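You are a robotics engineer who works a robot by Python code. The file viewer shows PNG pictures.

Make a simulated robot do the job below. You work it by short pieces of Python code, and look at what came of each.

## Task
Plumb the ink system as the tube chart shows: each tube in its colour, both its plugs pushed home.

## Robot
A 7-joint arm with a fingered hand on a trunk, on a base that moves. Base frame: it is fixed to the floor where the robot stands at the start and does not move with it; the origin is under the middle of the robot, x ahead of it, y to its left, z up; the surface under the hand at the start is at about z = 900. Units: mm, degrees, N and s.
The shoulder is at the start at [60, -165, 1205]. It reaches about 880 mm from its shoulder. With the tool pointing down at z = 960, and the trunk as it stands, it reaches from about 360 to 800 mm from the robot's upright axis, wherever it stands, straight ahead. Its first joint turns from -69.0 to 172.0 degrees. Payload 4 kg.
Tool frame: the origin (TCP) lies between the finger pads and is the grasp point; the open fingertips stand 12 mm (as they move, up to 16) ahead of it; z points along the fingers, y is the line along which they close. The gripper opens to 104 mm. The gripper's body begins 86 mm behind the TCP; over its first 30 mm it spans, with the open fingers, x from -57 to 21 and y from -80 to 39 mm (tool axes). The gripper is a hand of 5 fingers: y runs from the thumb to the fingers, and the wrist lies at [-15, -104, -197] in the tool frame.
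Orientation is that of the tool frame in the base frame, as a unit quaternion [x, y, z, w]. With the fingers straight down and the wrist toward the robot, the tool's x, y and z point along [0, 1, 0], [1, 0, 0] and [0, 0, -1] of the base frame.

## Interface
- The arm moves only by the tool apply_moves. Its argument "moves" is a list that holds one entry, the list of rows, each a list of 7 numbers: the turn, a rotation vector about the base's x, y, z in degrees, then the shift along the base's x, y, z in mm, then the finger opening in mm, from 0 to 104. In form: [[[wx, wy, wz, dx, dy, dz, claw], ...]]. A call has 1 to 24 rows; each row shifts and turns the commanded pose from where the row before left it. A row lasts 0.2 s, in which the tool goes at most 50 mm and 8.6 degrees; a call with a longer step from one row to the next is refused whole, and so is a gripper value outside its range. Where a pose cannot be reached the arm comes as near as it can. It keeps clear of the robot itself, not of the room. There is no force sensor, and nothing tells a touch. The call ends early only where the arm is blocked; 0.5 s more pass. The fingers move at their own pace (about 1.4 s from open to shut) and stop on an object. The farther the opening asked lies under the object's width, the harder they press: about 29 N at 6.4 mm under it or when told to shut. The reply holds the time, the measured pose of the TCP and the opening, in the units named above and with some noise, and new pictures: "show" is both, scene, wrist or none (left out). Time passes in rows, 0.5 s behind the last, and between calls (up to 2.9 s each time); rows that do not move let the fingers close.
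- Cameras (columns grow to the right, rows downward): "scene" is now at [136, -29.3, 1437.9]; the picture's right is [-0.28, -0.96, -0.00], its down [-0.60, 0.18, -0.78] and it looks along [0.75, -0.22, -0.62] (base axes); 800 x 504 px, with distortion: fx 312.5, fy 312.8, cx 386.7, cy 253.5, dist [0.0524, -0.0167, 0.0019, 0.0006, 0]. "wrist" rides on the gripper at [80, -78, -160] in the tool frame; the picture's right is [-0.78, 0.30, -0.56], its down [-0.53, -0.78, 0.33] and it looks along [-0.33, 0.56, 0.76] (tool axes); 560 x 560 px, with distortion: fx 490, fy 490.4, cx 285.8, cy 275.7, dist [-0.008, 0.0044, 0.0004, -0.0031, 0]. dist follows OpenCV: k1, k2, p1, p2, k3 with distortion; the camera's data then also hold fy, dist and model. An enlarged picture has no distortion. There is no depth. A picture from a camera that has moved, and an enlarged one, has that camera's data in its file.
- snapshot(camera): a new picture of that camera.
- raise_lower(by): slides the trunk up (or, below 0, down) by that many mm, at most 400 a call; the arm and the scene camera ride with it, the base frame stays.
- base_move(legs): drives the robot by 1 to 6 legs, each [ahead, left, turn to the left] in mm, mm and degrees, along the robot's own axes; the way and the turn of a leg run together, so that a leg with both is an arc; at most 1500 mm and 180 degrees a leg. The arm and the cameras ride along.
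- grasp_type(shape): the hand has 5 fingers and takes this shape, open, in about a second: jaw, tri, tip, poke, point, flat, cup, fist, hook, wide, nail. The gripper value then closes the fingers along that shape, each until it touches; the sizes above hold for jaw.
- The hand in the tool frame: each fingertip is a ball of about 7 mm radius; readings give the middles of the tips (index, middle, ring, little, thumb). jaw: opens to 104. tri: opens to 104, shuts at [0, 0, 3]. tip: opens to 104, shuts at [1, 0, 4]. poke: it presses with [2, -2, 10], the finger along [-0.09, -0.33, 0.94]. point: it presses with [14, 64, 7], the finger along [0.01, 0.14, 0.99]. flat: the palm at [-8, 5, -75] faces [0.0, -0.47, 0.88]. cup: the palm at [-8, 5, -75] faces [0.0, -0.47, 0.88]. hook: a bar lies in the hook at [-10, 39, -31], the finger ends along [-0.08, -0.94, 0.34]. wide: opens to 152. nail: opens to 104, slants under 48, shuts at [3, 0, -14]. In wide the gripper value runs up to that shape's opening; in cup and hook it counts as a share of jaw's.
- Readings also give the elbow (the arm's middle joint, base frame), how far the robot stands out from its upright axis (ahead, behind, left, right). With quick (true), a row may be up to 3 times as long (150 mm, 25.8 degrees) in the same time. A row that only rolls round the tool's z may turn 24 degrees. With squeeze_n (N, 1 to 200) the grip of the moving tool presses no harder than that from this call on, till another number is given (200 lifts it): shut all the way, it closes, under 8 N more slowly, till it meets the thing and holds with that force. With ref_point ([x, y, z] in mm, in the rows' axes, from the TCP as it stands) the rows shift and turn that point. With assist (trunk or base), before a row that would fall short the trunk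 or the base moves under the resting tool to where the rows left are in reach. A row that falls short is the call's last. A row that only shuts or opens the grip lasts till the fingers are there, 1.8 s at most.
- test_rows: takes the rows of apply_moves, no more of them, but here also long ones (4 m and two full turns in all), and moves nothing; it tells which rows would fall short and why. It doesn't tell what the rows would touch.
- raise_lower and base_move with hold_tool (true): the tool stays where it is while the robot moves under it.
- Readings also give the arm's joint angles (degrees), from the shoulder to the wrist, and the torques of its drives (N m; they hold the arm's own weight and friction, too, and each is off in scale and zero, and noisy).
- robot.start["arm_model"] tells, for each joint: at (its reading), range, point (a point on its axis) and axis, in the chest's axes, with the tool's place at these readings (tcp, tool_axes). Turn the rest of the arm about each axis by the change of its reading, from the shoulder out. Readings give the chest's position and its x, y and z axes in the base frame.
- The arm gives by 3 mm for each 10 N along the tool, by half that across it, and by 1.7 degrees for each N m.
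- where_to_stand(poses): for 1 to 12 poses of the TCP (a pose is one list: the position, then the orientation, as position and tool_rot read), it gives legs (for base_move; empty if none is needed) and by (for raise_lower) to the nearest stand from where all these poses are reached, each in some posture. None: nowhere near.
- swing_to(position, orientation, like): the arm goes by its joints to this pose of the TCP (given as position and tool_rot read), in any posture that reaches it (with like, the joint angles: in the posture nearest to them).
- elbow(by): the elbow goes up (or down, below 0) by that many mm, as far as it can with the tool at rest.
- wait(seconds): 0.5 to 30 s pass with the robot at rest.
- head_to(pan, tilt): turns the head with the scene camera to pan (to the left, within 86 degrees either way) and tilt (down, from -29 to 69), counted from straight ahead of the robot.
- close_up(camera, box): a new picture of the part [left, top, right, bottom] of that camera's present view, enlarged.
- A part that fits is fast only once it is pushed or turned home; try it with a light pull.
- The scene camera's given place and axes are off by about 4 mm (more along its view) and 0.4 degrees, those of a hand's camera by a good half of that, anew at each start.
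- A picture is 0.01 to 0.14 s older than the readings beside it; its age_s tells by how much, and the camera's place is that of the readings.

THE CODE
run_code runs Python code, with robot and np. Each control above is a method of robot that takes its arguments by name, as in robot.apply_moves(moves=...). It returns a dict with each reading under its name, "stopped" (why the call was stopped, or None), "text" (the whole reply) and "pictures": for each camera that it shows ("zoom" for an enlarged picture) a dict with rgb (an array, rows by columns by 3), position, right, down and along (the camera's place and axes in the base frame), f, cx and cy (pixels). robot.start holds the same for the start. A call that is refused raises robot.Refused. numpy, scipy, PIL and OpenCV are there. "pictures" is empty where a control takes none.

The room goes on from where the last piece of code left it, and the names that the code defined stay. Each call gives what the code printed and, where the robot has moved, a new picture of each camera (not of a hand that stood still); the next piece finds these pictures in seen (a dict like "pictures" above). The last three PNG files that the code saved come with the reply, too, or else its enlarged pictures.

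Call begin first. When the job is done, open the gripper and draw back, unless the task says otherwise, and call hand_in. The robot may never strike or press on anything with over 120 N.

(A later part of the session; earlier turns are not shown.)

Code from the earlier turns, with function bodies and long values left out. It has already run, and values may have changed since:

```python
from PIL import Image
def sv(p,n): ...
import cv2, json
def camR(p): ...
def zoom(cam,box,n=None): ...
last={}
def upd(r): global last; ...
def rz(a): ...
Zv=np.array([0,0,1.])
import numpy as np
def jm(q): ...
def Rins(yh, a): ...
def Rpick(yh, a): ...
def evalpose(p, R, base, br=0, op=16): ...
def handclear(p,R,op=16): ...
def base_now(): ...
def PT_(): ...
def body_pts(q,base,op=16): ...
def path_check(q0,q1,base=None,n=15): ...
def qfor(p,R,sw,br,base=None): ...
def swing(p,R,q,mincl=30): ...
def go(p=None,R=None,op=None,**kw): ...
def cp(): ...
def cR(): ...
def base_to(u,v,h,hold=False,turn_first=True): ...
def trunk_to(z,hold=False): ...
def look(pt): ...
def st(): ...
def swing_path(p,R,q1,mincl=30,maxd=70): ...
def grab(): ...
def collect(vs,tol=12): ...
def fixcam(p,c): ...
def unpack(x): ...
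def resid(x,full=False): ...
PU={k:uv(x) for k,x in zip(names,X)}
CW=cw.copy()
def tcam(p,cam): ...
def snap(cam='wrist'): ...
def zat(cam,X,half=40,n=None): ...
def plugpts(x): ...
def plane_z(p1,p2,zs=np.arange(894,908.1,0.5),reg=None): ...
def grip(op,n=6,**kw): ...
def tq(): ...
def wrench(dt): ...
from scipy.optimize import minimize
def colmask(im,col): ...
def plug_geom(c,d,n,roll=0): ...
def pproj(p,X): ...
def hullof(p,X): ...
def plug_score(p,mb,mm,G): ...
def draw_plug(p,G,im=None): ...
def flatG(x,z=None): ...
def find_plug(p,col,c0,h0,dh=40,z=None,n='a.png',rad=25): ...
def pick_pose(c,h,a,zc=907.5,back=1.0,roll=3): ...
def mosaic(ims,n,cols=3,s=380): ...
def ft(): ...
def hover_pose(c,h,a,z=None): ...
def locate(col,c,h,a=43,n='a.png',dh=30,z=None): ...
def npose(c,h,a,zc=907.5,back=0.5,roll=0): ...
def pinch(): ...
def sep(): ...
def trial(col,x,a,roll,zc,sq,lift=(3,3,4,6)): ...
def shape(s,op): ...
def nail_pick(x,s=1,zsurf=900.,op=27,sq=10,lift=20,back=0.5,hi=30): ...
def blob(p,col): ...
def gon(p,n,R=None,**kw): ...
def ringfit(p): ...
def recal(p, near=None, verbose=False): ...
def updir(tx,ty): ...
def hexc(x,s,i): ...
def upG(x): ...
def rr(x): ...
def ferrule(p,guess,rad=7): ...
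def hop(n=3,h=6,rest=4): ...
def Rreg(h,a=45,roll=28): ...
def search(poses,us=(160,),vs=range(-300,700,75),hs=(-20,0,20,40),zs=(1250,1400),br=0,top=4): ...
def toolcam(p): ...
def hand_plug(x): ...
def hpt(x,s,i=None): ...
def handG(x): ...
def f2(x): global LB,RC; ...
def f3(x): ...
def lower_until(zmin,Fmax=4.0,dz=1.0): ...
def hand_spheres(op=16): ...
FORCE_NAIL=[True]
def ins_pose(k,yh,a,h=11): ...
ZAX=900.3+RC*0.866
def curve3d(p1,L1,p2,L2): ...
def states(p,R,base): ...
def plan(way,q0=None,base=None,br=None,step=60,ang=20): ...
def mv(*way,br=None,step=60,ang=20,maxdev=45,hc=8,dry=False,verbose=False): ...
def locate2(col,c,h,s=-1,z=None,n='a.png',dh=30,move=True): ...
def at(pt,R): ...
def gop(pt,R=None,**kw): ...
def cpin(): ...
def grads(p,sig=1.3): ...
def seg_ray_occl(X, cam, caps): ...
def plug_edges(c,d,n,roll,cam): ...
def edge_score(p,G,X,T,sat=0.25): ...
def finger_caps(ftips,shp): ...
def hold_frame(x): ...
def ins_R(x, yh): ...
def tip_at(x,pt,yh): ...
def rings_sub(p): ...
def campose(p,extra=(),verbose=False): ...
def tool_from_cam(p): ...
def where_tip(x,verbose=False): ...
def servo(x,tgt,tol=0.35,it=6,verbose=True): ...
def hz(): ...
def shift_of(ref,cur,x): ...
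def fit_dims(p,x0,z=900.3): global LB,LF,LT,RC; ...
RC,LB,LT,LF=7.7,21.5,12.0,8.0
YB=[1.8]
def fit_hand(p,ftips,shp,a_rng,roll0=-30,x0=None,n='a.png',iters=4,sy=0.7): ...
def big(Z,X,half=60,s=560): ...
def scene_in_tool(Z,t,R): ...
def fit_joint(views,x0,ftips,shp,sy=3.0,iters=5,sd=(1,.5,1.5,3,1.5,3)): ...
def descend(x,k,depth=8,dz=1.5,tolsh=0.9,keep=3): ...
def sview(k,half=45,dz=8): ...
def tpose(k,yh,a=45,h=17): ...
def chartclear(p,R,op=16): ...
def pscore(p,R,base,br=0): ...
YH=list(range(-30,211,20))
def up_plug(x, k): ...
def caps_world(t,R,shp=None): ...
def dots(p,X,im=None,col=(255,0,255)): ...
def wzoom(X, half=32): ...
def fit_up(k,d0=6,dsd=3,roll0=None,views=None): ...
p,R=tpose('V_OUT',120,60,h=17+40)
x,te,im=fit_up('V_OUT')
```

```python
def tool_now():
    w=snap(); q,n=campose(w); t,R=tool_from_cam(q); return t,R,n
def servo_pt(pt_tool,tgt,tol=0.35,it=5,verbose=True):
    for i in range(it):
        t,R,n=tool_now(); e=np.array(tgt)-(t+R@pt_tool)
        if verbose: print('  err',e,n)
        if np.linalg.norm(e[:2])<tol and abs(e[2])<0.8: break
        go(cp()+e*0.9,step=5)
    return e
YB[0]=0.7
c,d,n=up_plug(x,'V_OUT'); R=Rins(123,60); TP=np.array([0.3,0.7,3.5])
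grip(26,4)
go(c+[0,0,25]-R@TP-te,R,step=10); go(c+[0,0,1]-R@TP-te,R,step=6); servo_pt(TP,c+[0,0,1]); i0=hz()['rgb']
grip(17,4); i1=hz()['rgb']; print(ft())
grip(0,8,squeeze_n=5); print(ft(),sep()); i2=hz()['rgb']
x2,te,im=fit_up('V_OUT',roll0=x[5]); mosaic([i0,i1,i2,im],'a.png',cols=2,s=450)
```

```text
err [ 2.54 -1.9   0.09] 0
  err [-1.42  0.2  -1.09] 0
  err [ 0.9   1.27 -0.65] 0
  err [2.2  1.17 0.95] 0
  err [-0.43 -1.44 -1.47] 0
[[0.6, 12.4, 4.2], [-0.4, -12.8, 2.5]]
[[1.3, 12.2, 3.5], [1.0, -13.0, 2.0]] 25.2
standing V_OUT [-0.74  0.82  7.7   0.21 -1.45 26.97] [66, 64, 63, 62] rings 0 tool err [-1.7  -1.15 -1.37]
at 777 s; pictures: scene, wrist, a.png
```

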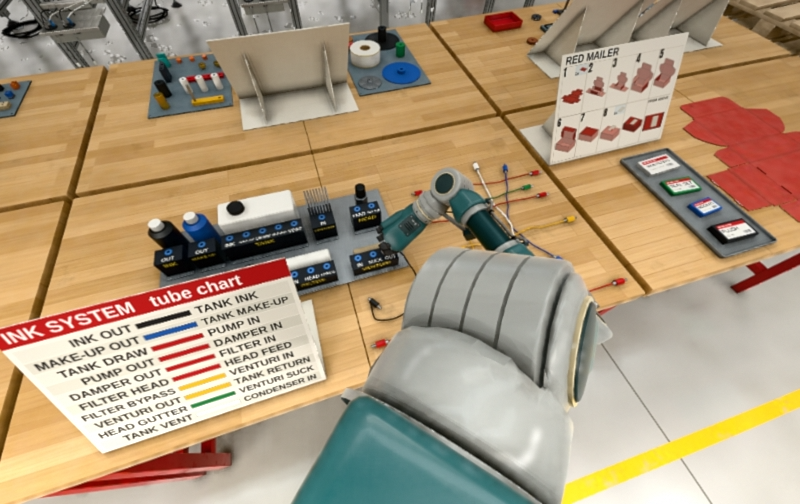

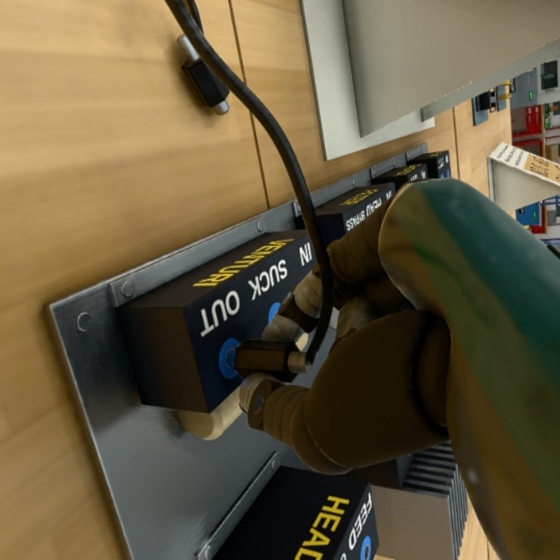

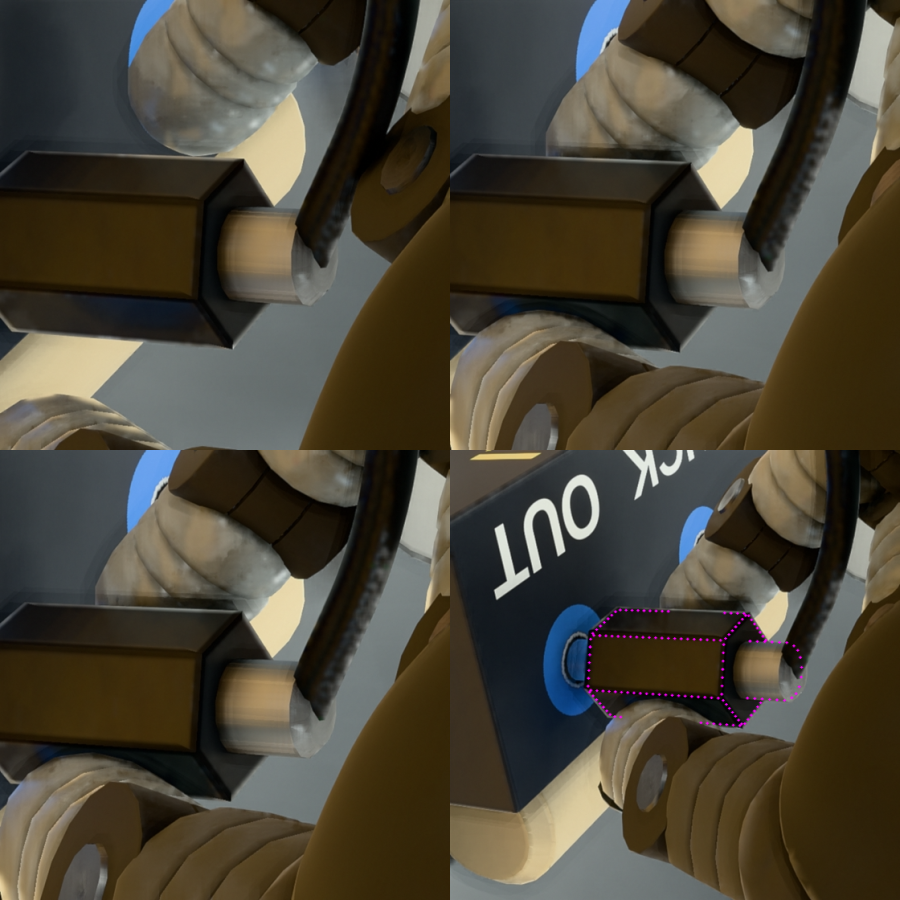

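```python
grip(0,4,squeeze_n=8); t0=tq(); ims=[hz()['rgb']]
for dz in (3,3,4,8):
    go(cp()+[0,0,dz],step=2); print(wrench(tq()-t0).round(1),ft()); ims.append(hz()['rgb'])
def hz2(): return tcam(zoom('wrist',[205,300,325,420]),'wrist')
H=hz2(); xh,im=fit_hand(H,last['fingertips'],'tip',(55,65),x0=[0.3,0.7,3.5,60,0,30],sy=0.5,n=None); ims.append(im)
mosaic(ims,'a.png',s=380)
```

```text
[-0.3  1.2 -3.6] [[1.3, 12.2, 3.5], [0.9, -11.5, 1.4]]
[-0.2  1.2 -1. ] [[1.3, 12.2, 3.5], [0.9, -11.5, 1.4]]
[ 1.1  1.3 -2.9] [[1.3, 12.2, 3.5], [0.9, -11.5, 1.4]]
[ 0.9  1.2 -1.8] [[1.3, 12.2, 3.5], [0.9, -11.5, 1.4]]
in hand [ 3.53  0.98  3.25 59.58 -2.28 33.64] score [87, 84, 83, 82] a [60, 58, 61, 59] tip [15.04  0.08 22.85] lat -1.7 ax 1.9
at 782 s; pictures: scene, wrist, a.png
```

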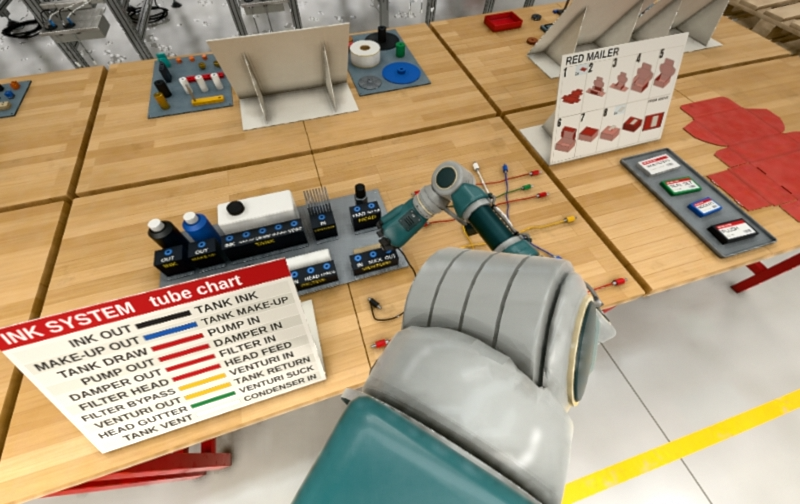

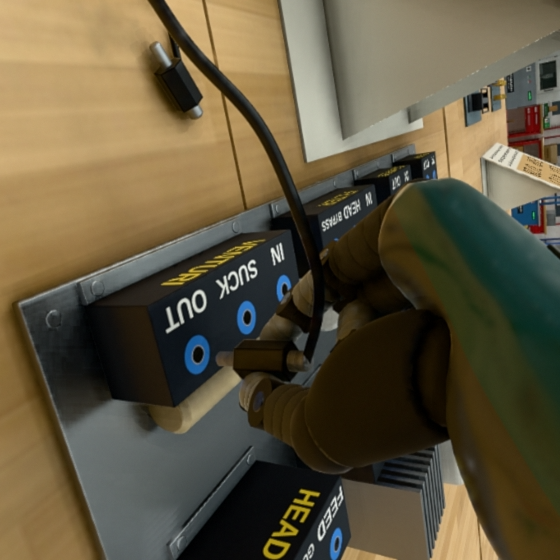

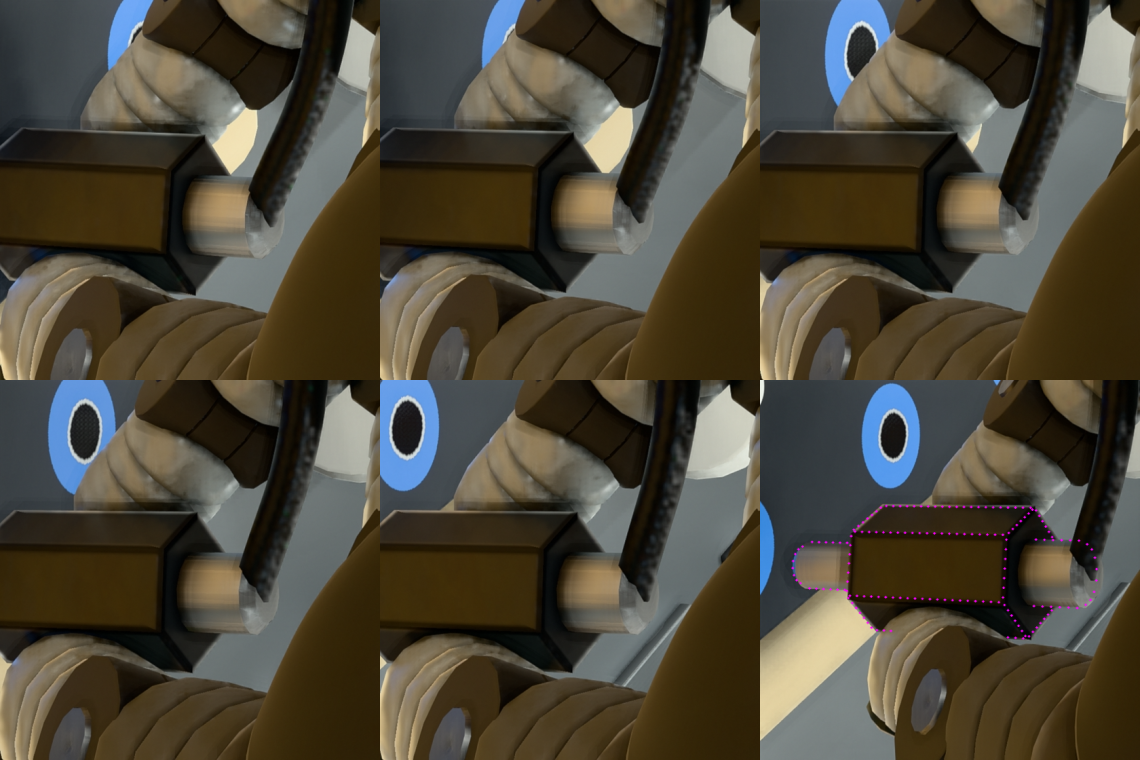

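```python
print(CW)
def same_pose(Z,q): return dict(Z,**{k:q[k] for k in ('position','right','down','along')})
def tool_meas(zs=(),verbose=False):
    w=snap(); ex=[same_pose(z,w) for z in zs]; q,n=campose(w,ex,verbose); t,R=tool_from_cam(q); return t,R,n,q
def wzoom(X,half=32):
    Z=zat('wrist',X,half); t,R,n,q=tool_meas([Z]); return same_pose(Z,q),t,R,n
tip,d=hold_frame(xh)
for i in range(4):
    t,R,n,q=tool_meas(verbose=True); print(t+R@tip-PU['V_OUT'],np.degrees((R@d)[:2]),t-cp())
Z=tcam(zoom('wrist',[160,270,300,410]),'wrist')
for i in range(2):
    t,R,n,q=tool_meas([Z],verbose=True); print(t+R@tip-PU['V_OUT'],np.degrees((R@d)[:2]),t-cp())
for i in range(3):
    H=hz2(); x_,im=fit_hand(H,last['fingertips'],'tip',(55,65),x0=xh,sy=0.5,n=None)
```

```text
[-1.34  1.5   3.81  0.09  0.28  0.13]
  campose ['V_OUT', 'V_SUCK'] [ 1.14 -0.46 -0.42 -0.01 -0.01 -0.02] rms 0.08
[ 0.54 -1.52 11.59] [ 0.89 -1.97] [ 0.84 -0.44 -1.01]
  campose ['V_OUT', 'V_SUCK'] [ 1.13 -0.43 -0.44 -0.01 -0.01 -0.02] rms 0.08
[ 0.52 -1.49 11.57] [ 0.89 -1.98] [ 0.83 -0.42 -1.03]
  campose ['V_OUT', 'V_SUCK'] [ 1.12 -0.49 -0.41 -0.01 -0.01 -0.02] rms 0.06
[ 0.52 -1.54 11.6 ] [ 0.89 -1.98] [ 0.82 -0.46 -1.  ]
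  campose ['V_OUT', 'V_SUCK'] [ 1.13 -0.49 -0.42 -0.01 -0.01 -0.02] rms 0.06
[ 0.52 -1.54 11.59] [ 0.89 -1.98] [ 0.82 -0.47 -1.01]
  campose ['V_OUT', 'V_SUCK', 'V_OUT', 'V_SUCK'] [ 1.08 -0.42 -0.53 -0.02 -0.01 -0.02] rms 0.09
[ 0.48 -1.48 11.48] [ 0.89 -1.98] [ 0.78 -0.4  -1.12]
  campose ['V_OUT', 'V_SUCK', 'V_OUT', 'V_SUCK'] [ 1.08 -0.43 -0.52 -0.02 -0.01 -0.02] rms 0.09
[ 0.48 -1.49 11.49] [ 0.89 -1.98] [ 0.78 -0.41 -1.11]
in hand [ 3.56  1.01  3.3  59.31 -2.42 33.18] score [86, 84, 83, 83] a [59, 58, 61, 58] tip [15.16  0.05 22.85] lat -1.7 ax 2.0
in hand [ 3.29  1.06  3.09 58.24 -3.18 33.33] score [84, 84, 84, 84] a [58, 58, 58, 61] tip [15.25 -0.2  22.4 ] lat -1.5 ax 1.7
in hand [ 3.66  0.84  2.95 59.69 -2.18 33.49] score [86, 84, 84, 84] a [60, 58, 58, 58] tip [15.13 -0.02 22.58] lat -2.0 ax 1.7
at 782 s; pictures: 1110_zoom.png, 1111_zoom.png, 1112_zoom.png
```

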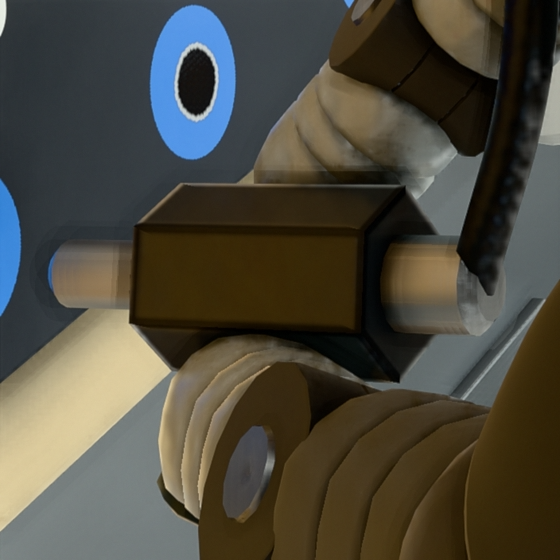

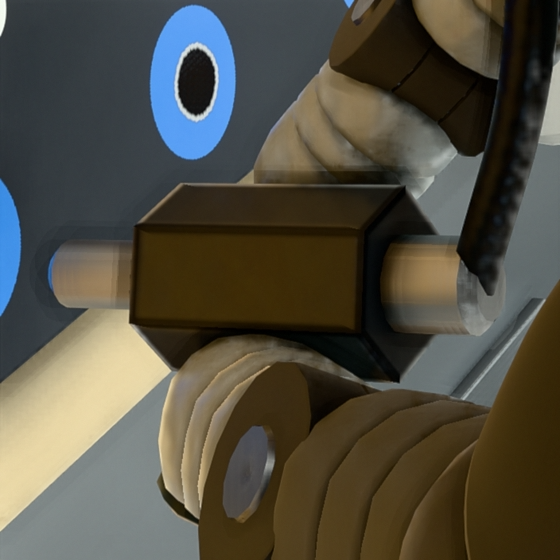

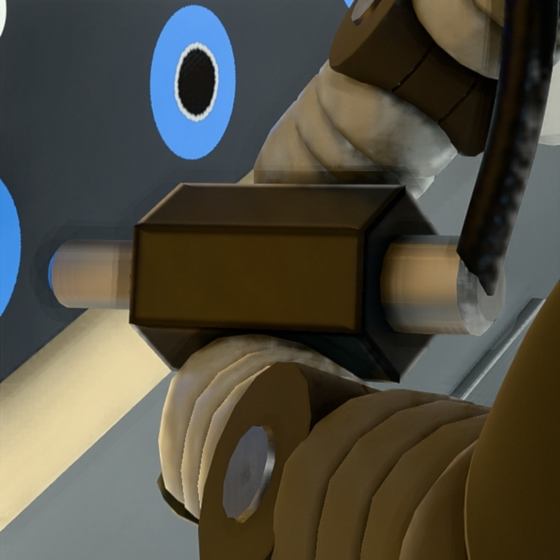

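```python
def refit(x,n=None,sy=0.5,reps=1):
    H=hz2(); x_,im=fit_hand(H,last['fingertips'],last['shape'],(55,65),x0=x,sy=sy,n=n); return x_,im
def aim(x,k,h=12,tol=0.3,it=4):
    tip,d=hold_frame(x)
    for i in range(it):
        t,R,n,q=tool_meas(); e=PU[k]+[0,0,h]-(t+R@tip); print('  aim',e,'tilt',np.degrees((R@d)[:2]),n)
        if n==0: return None
        if np.linalg.norm(e[:2])<tol and abs(e[2])<1: break
        go(cp()+e,step=4)
    return e
xh=np.array([3.5,0.95,3.15,59.4,-2.4,33.4])
go(cp()+[0,0,25],step=10)
p,R=tip_at(xh,PU['F_BYP']+[0,0,37],123); go(p,R,step=20); go(p-[0,0,25],step=8); st()
xh,im=refit(xh,'a.png'); e=aim(xh,'F_BYP')
```

```text
t 786.0 p [682.82  67.7  978.8 ] cmd [683.41  66.23 977.06] op 13.2 J [ -16.   28.   26.  103.   75.  -76. -107.] el [ 383. -215. 1122.] base [ 159.   26.   43. 1411.] 
in hand [ 3.33  1.08  3.43 59.95 -1.63 34.22] score [83, 81, 81, 81] a [60, 58, 58, 58] tip [14.71  0.43 23.11] lat -1.4 ax 2.0
  aim [-0.86 -0.55 -0.21] tilt [0.16 0.98] 4
  aim [1.4  0.97 0.03] tilt [0.12 1.1 ] 4
  aim [-1.31 -0.15  1.46] tilt [0.17 0.96] 5
  aim [-0.31 -0.48 -0.45] tilt [0.18 0.94] 4
at 788 s; pictures: scene, wrist, a.png
```

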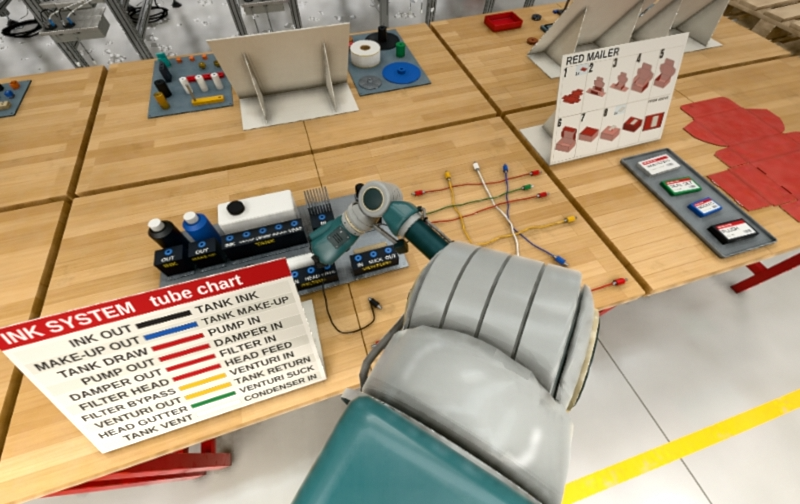

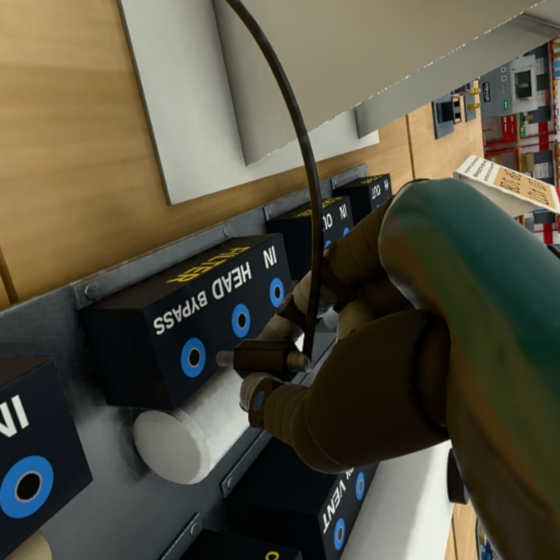

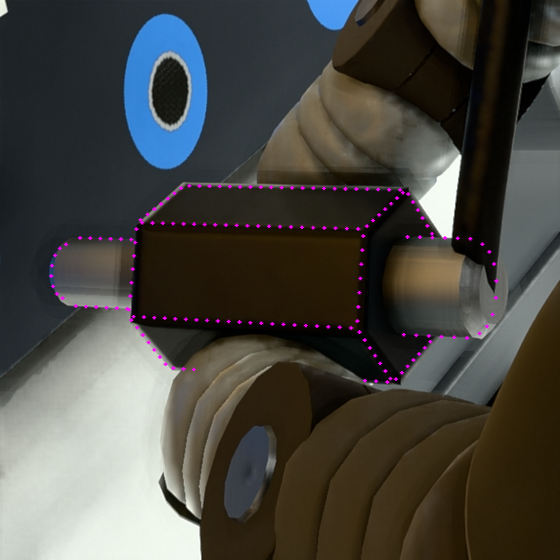

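```python
tip,d=hold_frame(xh)
def rep(s):
    t,R,n,q=tool_meas(); w=snap(); o=rings_sub(w); print(s,t+R@tip-PU['F_BYP'],'t-cmd',t-cp(),'read',PT_()-cp(),o.get('F_BYP'),round(last['chest position'][2],1))
for i in range(3): upd(robot.wait(seconds=0.5)); rep('wait')
for i in range(3): grip(0,1); rep('zero')
for dd in ([.5,0,0],[.5,0,0],[-.5,0,0],[-.5,0,0],[0,.5,0],[0,-.5,0]): go(cp()+dd); rep(dd)
```

```text
wait [ 0.38  0.21 12.35] t-cmd [ 1.22 -0.22 -0.34] read [ 1.97  0.41 -0.5 ] [193.28 357.18] 1410.8
wait [ 0.37  0.23 12.38] t-cmd [ 1.21 -0.19 -0.31] read [ 1.97  0.41 -0.5 ] [193.2  357.19] 1410.8
wait [ 0.38  0.29 12.34] t-cmd [ 1.22 -0.14 -0.35] read [ 1.98  0.51 -0.5 ] [193.23 357.26] 1410.8
zero [ 0.36  0.24 12.36] t-cmd [ 1.2  -0.18 -0.33] read [ 1.98  0.51 -0.5 ] [193.19 357.18] 1410.8
zero [ 0.37  0.28 12.34] t-cmd [ 1.21 -0.15 -0.35] read [ 1.98  0.51 -0.5 ] [193.2  357.22] 1410.8
zero [ 0.39  0.29 12.33] t-cmd [ 1.23 -0.14 -0.36] read [ 1.98  0.51 -0.5 ] [193.17 357.16] 1410.8
[0.5, 0, 0] [ 0.37  0.28 12.33] t-cmd [ 0.71 -0.14 -0.36] read [ 1.48  0.51 -0.5 ] [193.19 357.21] 1410.8
[0.5, 0, 0] [ 1.51 -0.15 12.73] t-cmd [ 1.36 -0.57  0.04] read [0.29 0.68 1.1 ] [192.43 354.1 ] 1410.8
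[-0.5, 0, 0] [ 0.04  0.15 11.73] t-cmd [ 0.36 -0.33 -0.96] read [ 0.22 -0.96  0.6 ] [194.77 357.56] 1410.8
[-0.5, 0, 0] [-0.65  0.13 11.33] t-cmd [ 0.2  -0.39 -1.36] read [-0.29  0.95  0.2 ] [195.78 359.25] 1410.8
[0, 0.5, 0] [-0.11  1.41 11.6 ] t-cmd [ 0.71  0.41 -1.09] read [0.72 1.45 0.3 ] [193.38 359.46] 1410.8
[0, -0.5, 0] [-0.13  0.12 12.26] t-cmd [ 0.71 -0.35 -0.43] read [0.11 0.   0.9 ] [193.78 358.02] 1410.8
at 793 s; pictures: scene, wrist
```

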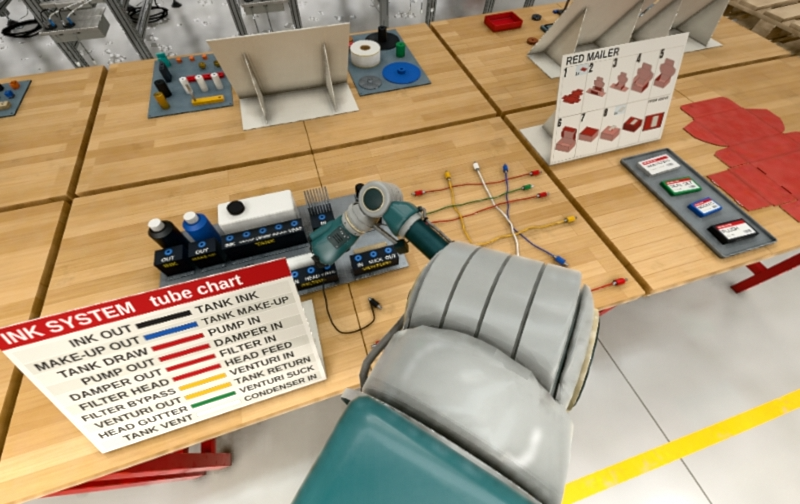

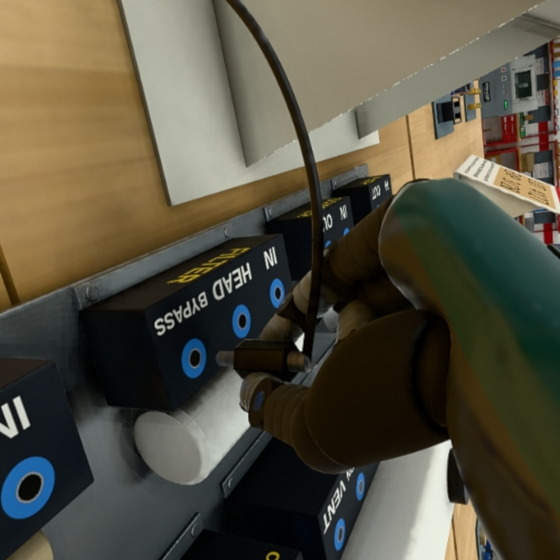

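```python
def insert(x,k,depth=6.5,hs=(14,12,10),off=(0,0),tolsh=1.6,name='a.png'):
    tip,d=hold_frame(x); B=[]; R=cR(); b=np.zeros(3)
    for h in hs:
        go(PU[k]+[0,0,h]-R@tip-b,step=6); t,Rm,n,q=tool_meas()
        if n: B.append(t+Rm@tip-(cp()+R@tip)); b=np.mean(B,0)
    assert len(B)>=2,'no rings'
    print(' bias',b,'sd',np.std(B,0),'n',n,'tilt',np.degrees((Rm@d)[:2]))
    ref=hz2(); t0=tq(); ims=[ref['rgb']]; ok=True
    for h in (1.5,-1.5,-4,-depth):
        go(PU[k]+[*off,h]-R@tip-b,step=2); cur=hz2(); sh=shift_of(ref,cur,x); t,Rm,n,q=tool_meas(); ims.append(cur['rgb'])
        print('  h',h,t+Rm@tip-PU[k],n,'shift',sh.round(1),'F',wrench(tq()-t0).round(1),round(sep(),1))
        if np.linalg.norm(sh)>tolsh+max(-h-2,0)*0.3: ok=False; break
    mosaic(ims,name,s=330); return ok
ok=insert(xh,'F_BYP'); print(ok)
```

```text
bias [ 0.54 -0.71 -1.25] sd [0.14 0.37 0.31] n 3 tilt [0.04 1.01]
  h 1.5 [-0.99  0.94  1.61] 2 shift [ 0.  -0.1] F [ 3.   1.8 -2.8] 23.7
  h -1.5 [-0.44 -0.11 -0.34] 3 shift [0.2 0.2] F [ 0.1  0.8 -0.8] 24.5
  h -4 [-0.27  1.07 -3.17] 2 shift [0.8 0.8] F [-0.7  1.2  0.9] 19.7
  h -6.5 [-0.58  0.62 -4.23] 1 shift [1.1 0.9] F [1.3 0.9 1.5] 19.7
True
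at 799 s; pictures: scene, wrist, a.png
```

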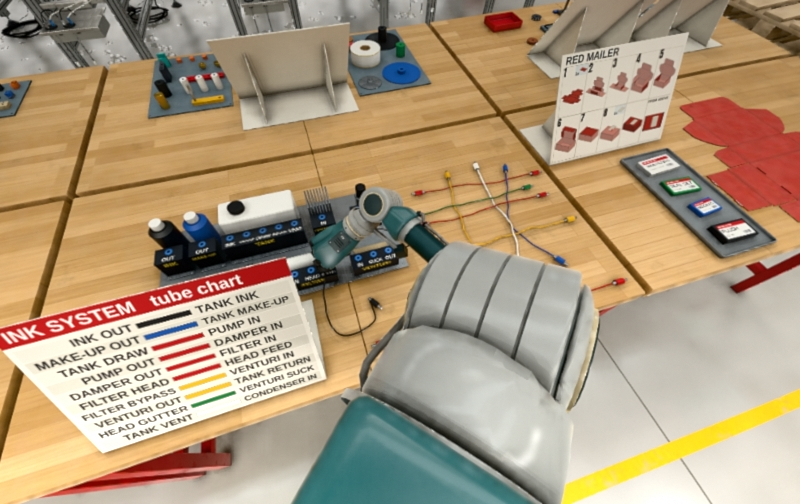

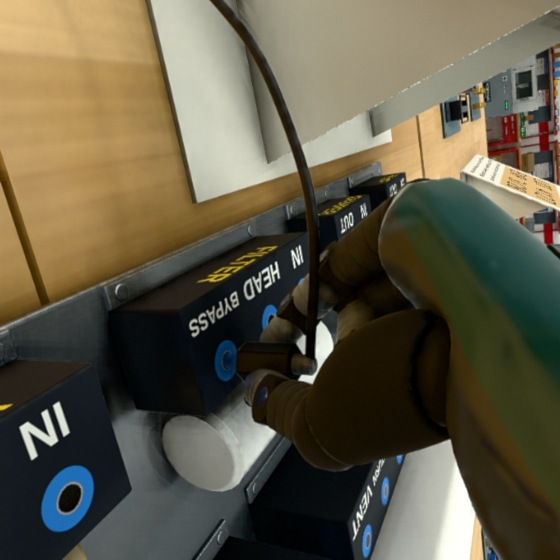

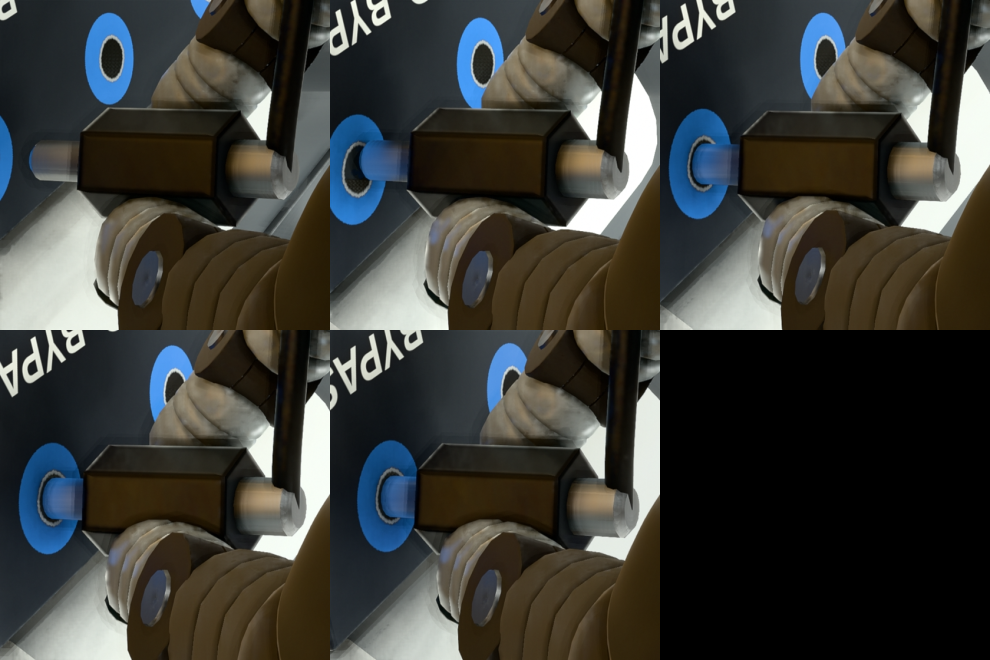

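```python
print(last['fingertips'],last['opening'])
xs,te,im=fit_up('F_BYP',d0=4); 
Zs=zat('scene',PU['F_BYP']+[0,0,15],30)
mosaic([im,hz()['rgb']],'a.png',cols=2,s=560); sv(Zs,'b.png')
```

```text
[[-0.1, 10.3, 2.8], [-7.9, -2.0, -58.2], [-25.5, -4.1, -65.9], [-37.1, -5.8, -69.6], [0.0, -9.4, 1.2]] 12.7
standing F_BYP [-0.25 -0.19  2.98 -1.3  -0.45 28.67] [67, 66, 65, 65] rings 1 tool err [-0.12 -0.11  1.02]
at 799 s; pictures: a.png, b.png
```

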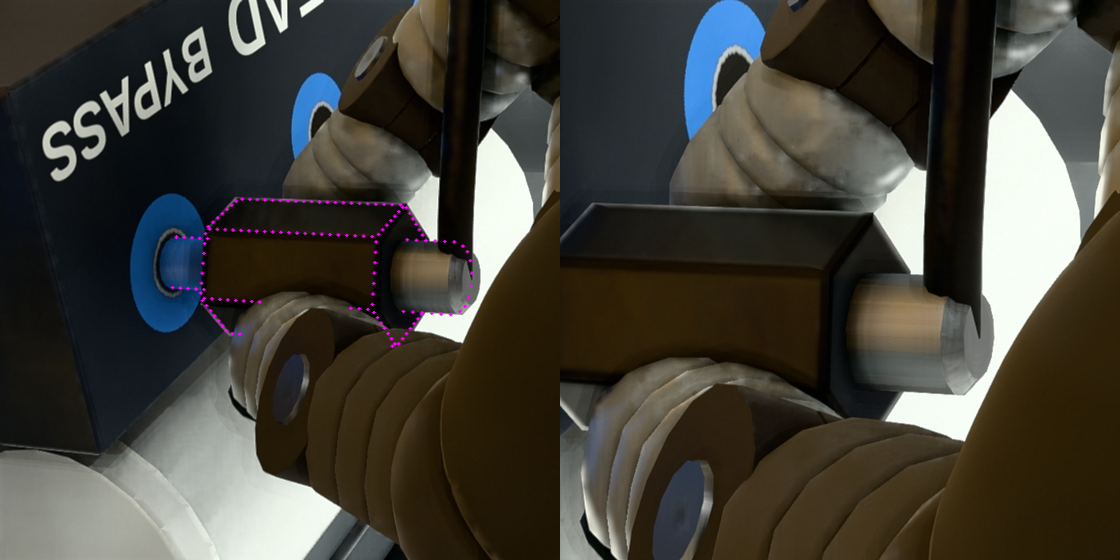

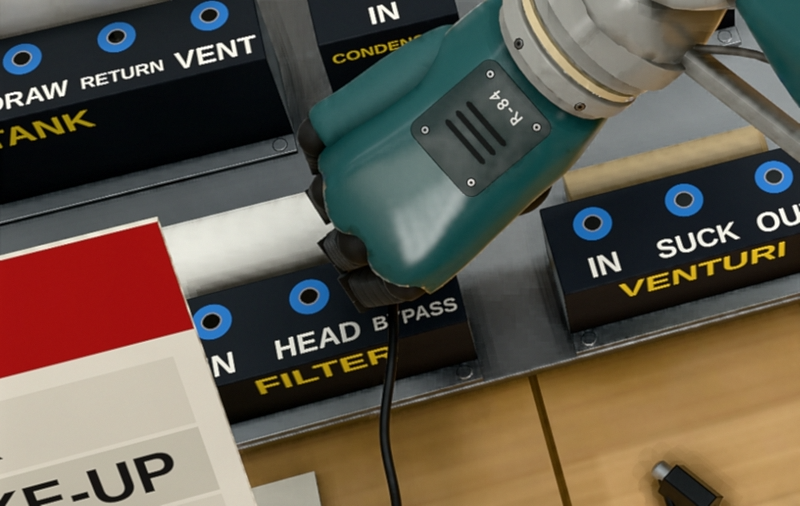

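```python
ref=hz2(); t0=tq(); ims=[]
for i in range(2):
    go(cp()+[0,0,-1.5]); cur=hz2(); print(shift_of(ref,cur,xh),wrench(tq()-t0).round(1),ft(),last['opening']); ims.append(cur['rgb'])
xs,te,im=fit_up('F_BYP',d0=6,roll0=28); mosaic(ims+[im],'a.png')
```

```text
[0.15 0.07] [ 0.  -0.8  0.6] [[-0.1, 10.3, 2.8], [0.0, -9.4, 1.2]] 12.7
[0.37 0.22] [-0.3 -1.4  1.3] [[-0.1, 10.3, 2.8], [0.0, -9.4, 1.2]] 12.7
standing F_BYP [ 0.15 -0.24  4.57 -3.49 -2.11 22.23] [65, 64, 63, 59] rings 2 tool err [ 0.46 -0.37  1.91]
at 800 s; pictures: scene, wrist, a.png
```

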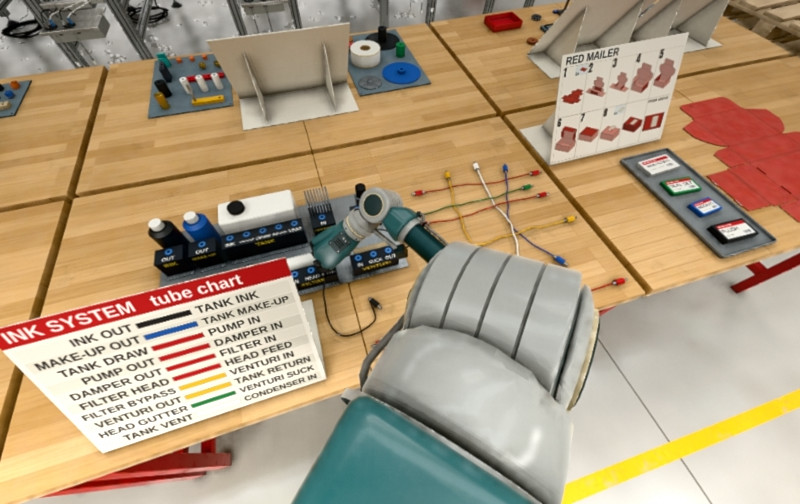

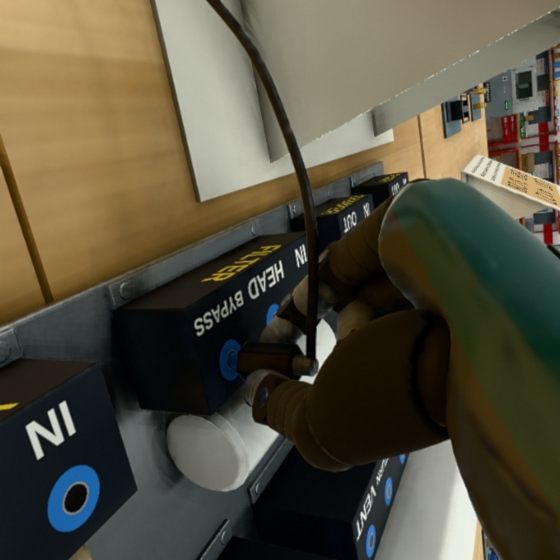

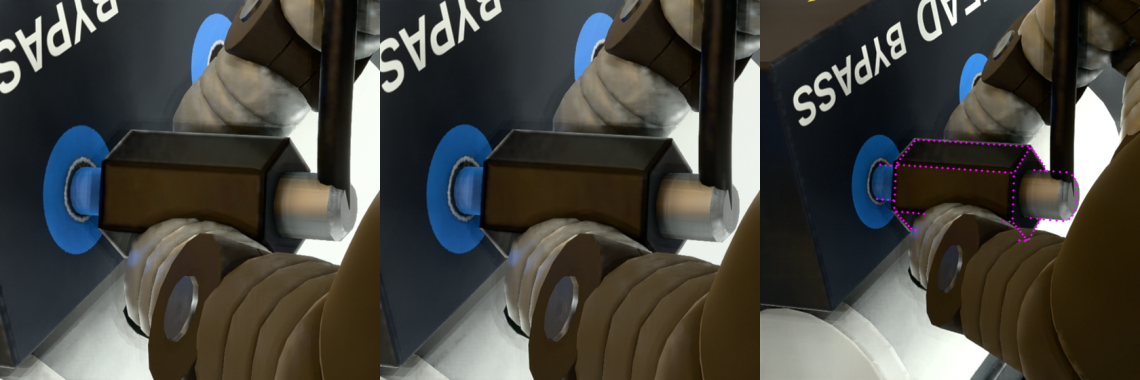

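```python
go(cp()+[0,0,-1.0]); go(cp()+[0,0,2.0]); grip(17,5); grip(26,4); go(cp()+[0,0,36],step=8)
xs,te,im=fit_up('F_BYP',d0=5); Image.fromarray(im).save('a.png')
```

```text
standing F_BYP [ 0.29 -0.41  5.23 -3.26  0.82 22.84] [78, 78, 77, 76] rings 3 tool err [ 0.44 -1.89 -0.32]
at 805 s; pictures: scene, wrist, a.png
```

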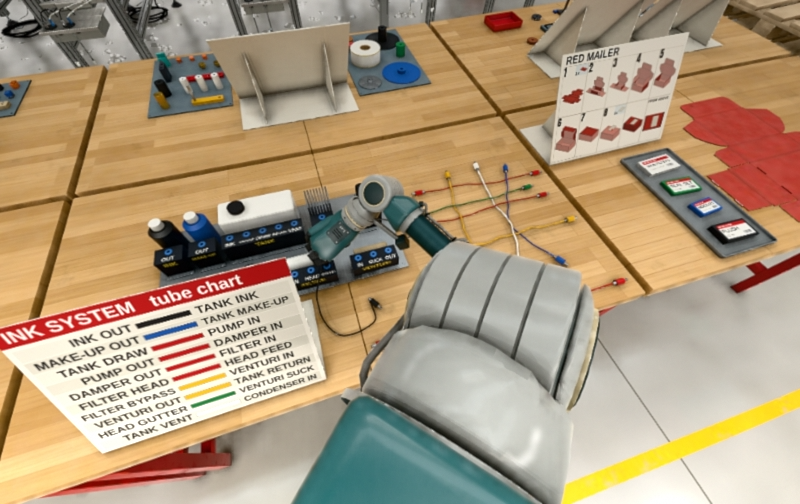

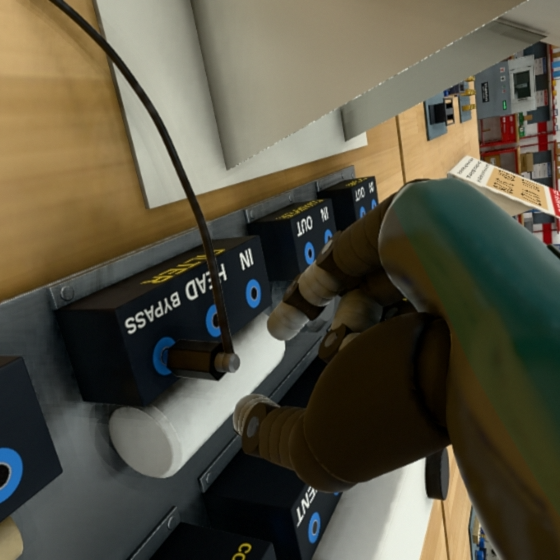

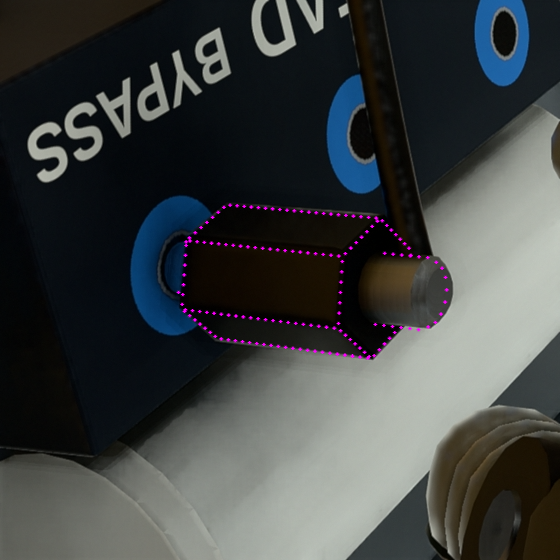

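```python
go(cp()+[0,0,40],step=20)
Z=recal(zat('scene',[560,-20,907],40)); x,sc=find_plug(Z,'black',[555,-15],30,dh=60,n='b.png',rad=40); print(x,sc)
shape('nail',27); FORCE_NAIL[0]=True
x=locate2('black',x[:2],x[2]); st()
```

```text
[563.44 -22.72  31.13] 165.38544509995072
plan n 3 cost 4 dev 1 clear 44 minjm 24 qend [-26.  38.  26. 112.  80. -91. -80.]
plug [562.4  -25.67  35.06] 159
t 812.7 p [579.22  -4.37 952.5 ] cmd [578.14  -4.5  951.92] op 28.1 J [-26.  36.  21. 107.  78. -87. -85.] el [ 382. -269. 1159.] base [ 158.   26.   43. 1411.]
at 813 s; pictures: scene, wrist, b.png, a.png
```

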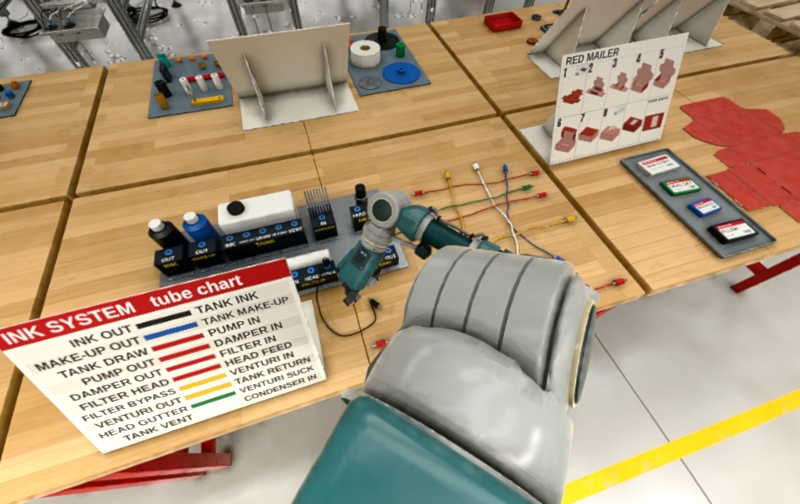

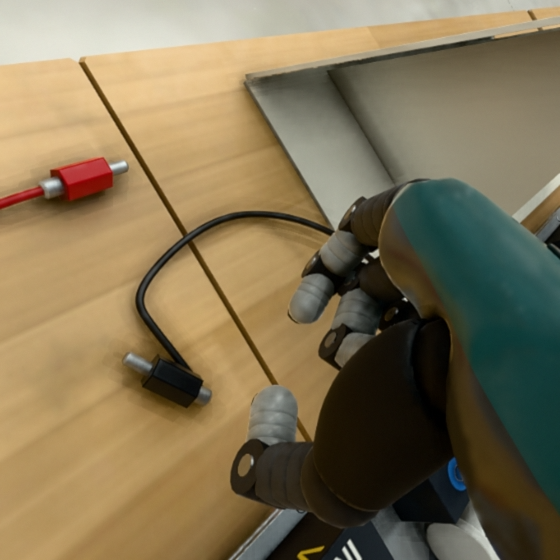

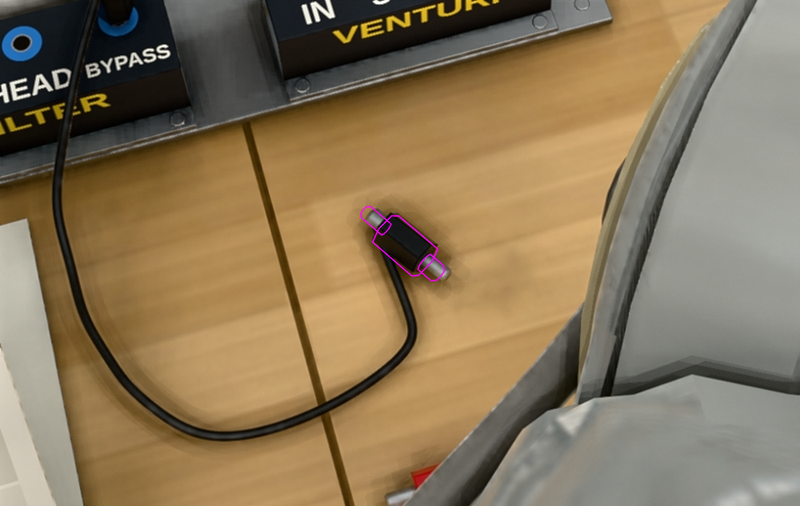

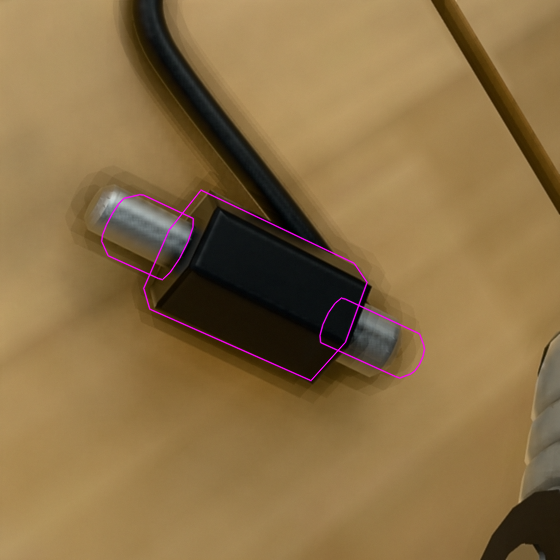

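```python
def flat_plug(x,z=None):
    d=rz(x[2])@[1,0,0]; return np.array([x[0],x[1],ZAX if z is None else z]),d,np.cross(Zv,d)
def fit_flat(Z,x0,both=True,z=None):
    G=[grads(Z,3.5),grads(Z,1.4)]
    def E(x):
        c,d,n=flat_plug(x,z); X,T,pt=plug_edges(c,d,n,0,Z['position']); return X,T
    F=lambda x,l:-edge_score(Z,G[l],*E(x),(0.12,0.22)[l]); res=[]; rng=np.random.default_rng(1)
    for dh in ((0,180) if both else (0,)):
        C=sorted(np.array(x0)+[0,0,dh]+np.array([1.5,1.5,5])*rng.standard_normal((60,3)),key=lambda x:F(x,0))[:2]; rs=[]
        for x in C:
            s=minimize(F,x,args=(0,),method='Nelder-Mead',options=dict(initial_simplex=np.r_[[x],x+np.diag([1,1,3])],maxfev=100))
            rs.append(minimize(F,s.x,args=(1,),method='Nelder-Mead',options=dict(initial_simplex=np.r_[[s.x],s.x+np.diag([.4,.4,1.5])],maxfev=120)))
        res.append(min(rs,key=lambda s:s.fun))
    res.sort(key=lambda s:s.fun); x=res[0].x.copy(); x[2]=(x[2]+180)%360-180; print('flat',x,[round(-s.fun) for s in res])
    return x,dots(Z,E(x)[0])
Z=zat('wrist',[x[0],x[1],ZAX],34); x,im=fit_flat(Z,x); Image.fromarray(im).save('a.png'); print(ZAX)
b=base_now()
for yh in range(-90,240,15): print(yh,round(pscore([x[0],x[1],893],Rpick(yh,0),b)),end=' | ')
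```

```text
flat [ 562.95  -25.14 -147.14] [97, 77]
906.9249
-90 -3 | -75 0 | -60 11 | -45 22 | -30 23 | -15 22 | 0 22 | 15 22 | 30 23 | 45 24 | 60 26 | 75 28 | 90 30 | 105 30 | 120 30 | 135 30 | 150 30 | 165 30 | 180 30 | 195 30 | 210 25 | 225 11 |
at 813 s; pictures: a.png
```

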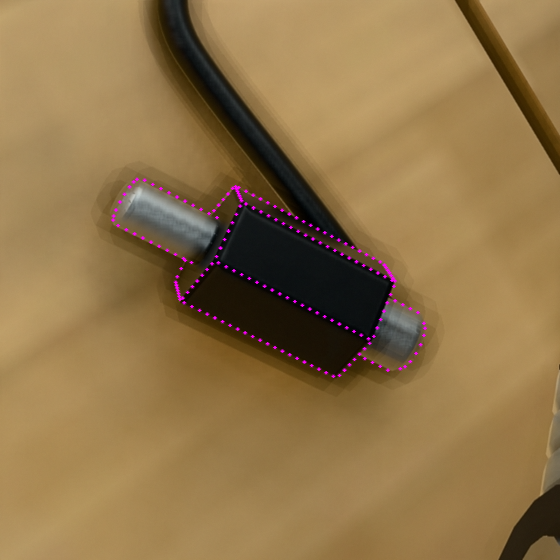

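```python
def locate3(col,c,h,s=-1,via=(),dyh=0,rad=15,both=False,move=True):
    yh=(h+90 if s==-1 else h-90)+dyh; R=Rpick(yh,0); p=np.array([c[0],c[1],ZAX])-R@np.array([22,-8,45.])
    if move: mv(*via,(p+[0,0,30],R),br=0)
    X=[]
    for dz in (8,0):
        go(p+[0,0,dz],R); Z=zat('wrist',[c[0],c[1],ZAX],34)
        if not X: x,sc=find_plug(Z,col,c,h,20,n=None,rad=rad); x,im=fit_flat(Z,x,both)
        else: x,im=fit_flat(Z,X[-1],False)
        X.append(x)
    return np.mean(X,0),im
x,im=locate3('black',x[:2],x[2],via=[([580,-30,1000.],Rpick(100,0)),([580,-40,1000.],Rpick(20,0))],dyh=6); Image.fromarray(im).save('a.png'); st()
```

```text
plan n 11 cost 313 dev 2 clear 21 minjm 5 qend [ -28.   10.    7.  134.  -26. -107.   85.]
flat [ 565.76  -24.2  -146.83] [88]
flat [ 566.56  -24.3  -146.85] [88]
t 825.7 p [551.97 -45.45 951.7 ] cmd [550.84 -45.17 951.92] op 28.1 J [ -30.   12.    5.  130.  -24. -103.   91.] el [ 256. -205. 1113.] base [ 156.   27.   43. 1413.]
at 826 s; pictures: scene, wrist, a.png
```

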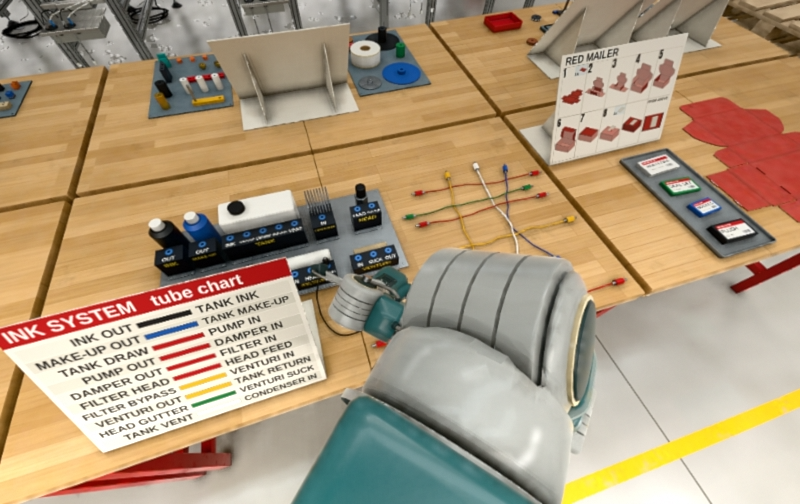

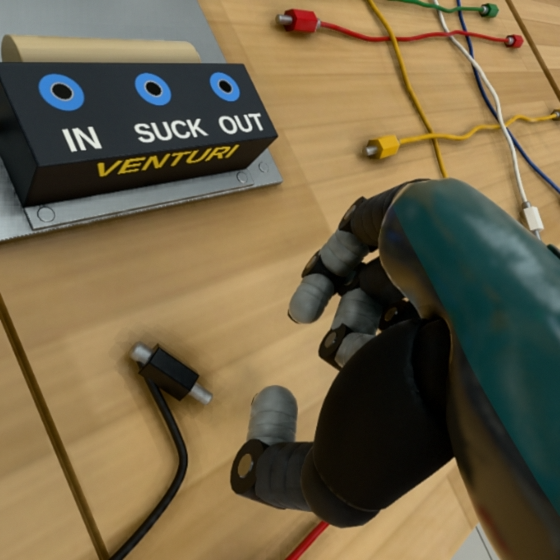

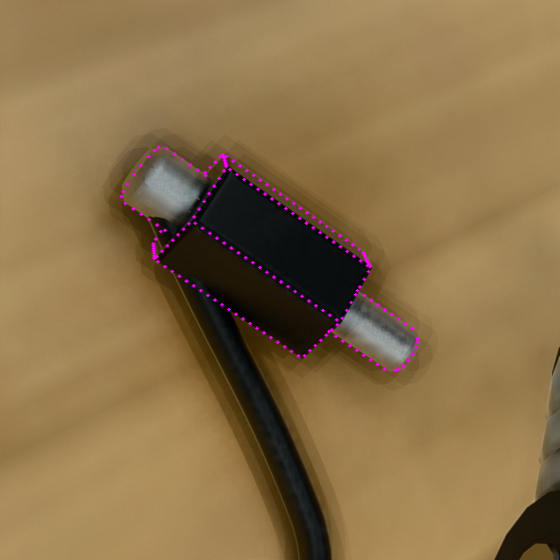

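```python
ok=nail_pick(x+[0,0,4],s=-1,back=1.5,lift=60,sq=5); print(ok); st()
xh,im=fit_hand(hz(),last['fingertips'],'nail',(170,190),sy=0.5,n='a.png')
```

```text
nail F -0.6 sep 28.0 -> 28.0 [[3.5, 16.0, -14.6], [1.7, -12.0, -16.3]]
True
t 836.3 p [566.35 -24.43 950.3 ] cmd [565.31 -25.27 952.  ] op 15.2 J [ -24.   14.    2.  127.  -24. -107.   93.] el [ 282. -186. 1102.] base [ 156.   27.   43. 1412.] 
in hand [ -5.46   2.92 -13.08 178.92   2.   -11.17] score [6, 0, 0, -6] a [179, 179, 174, 190] tip [-28.19   3.71 -12.65] lat -2.2 ax 8.1
at 836 s; pictures: scene, wrist, a.png
```

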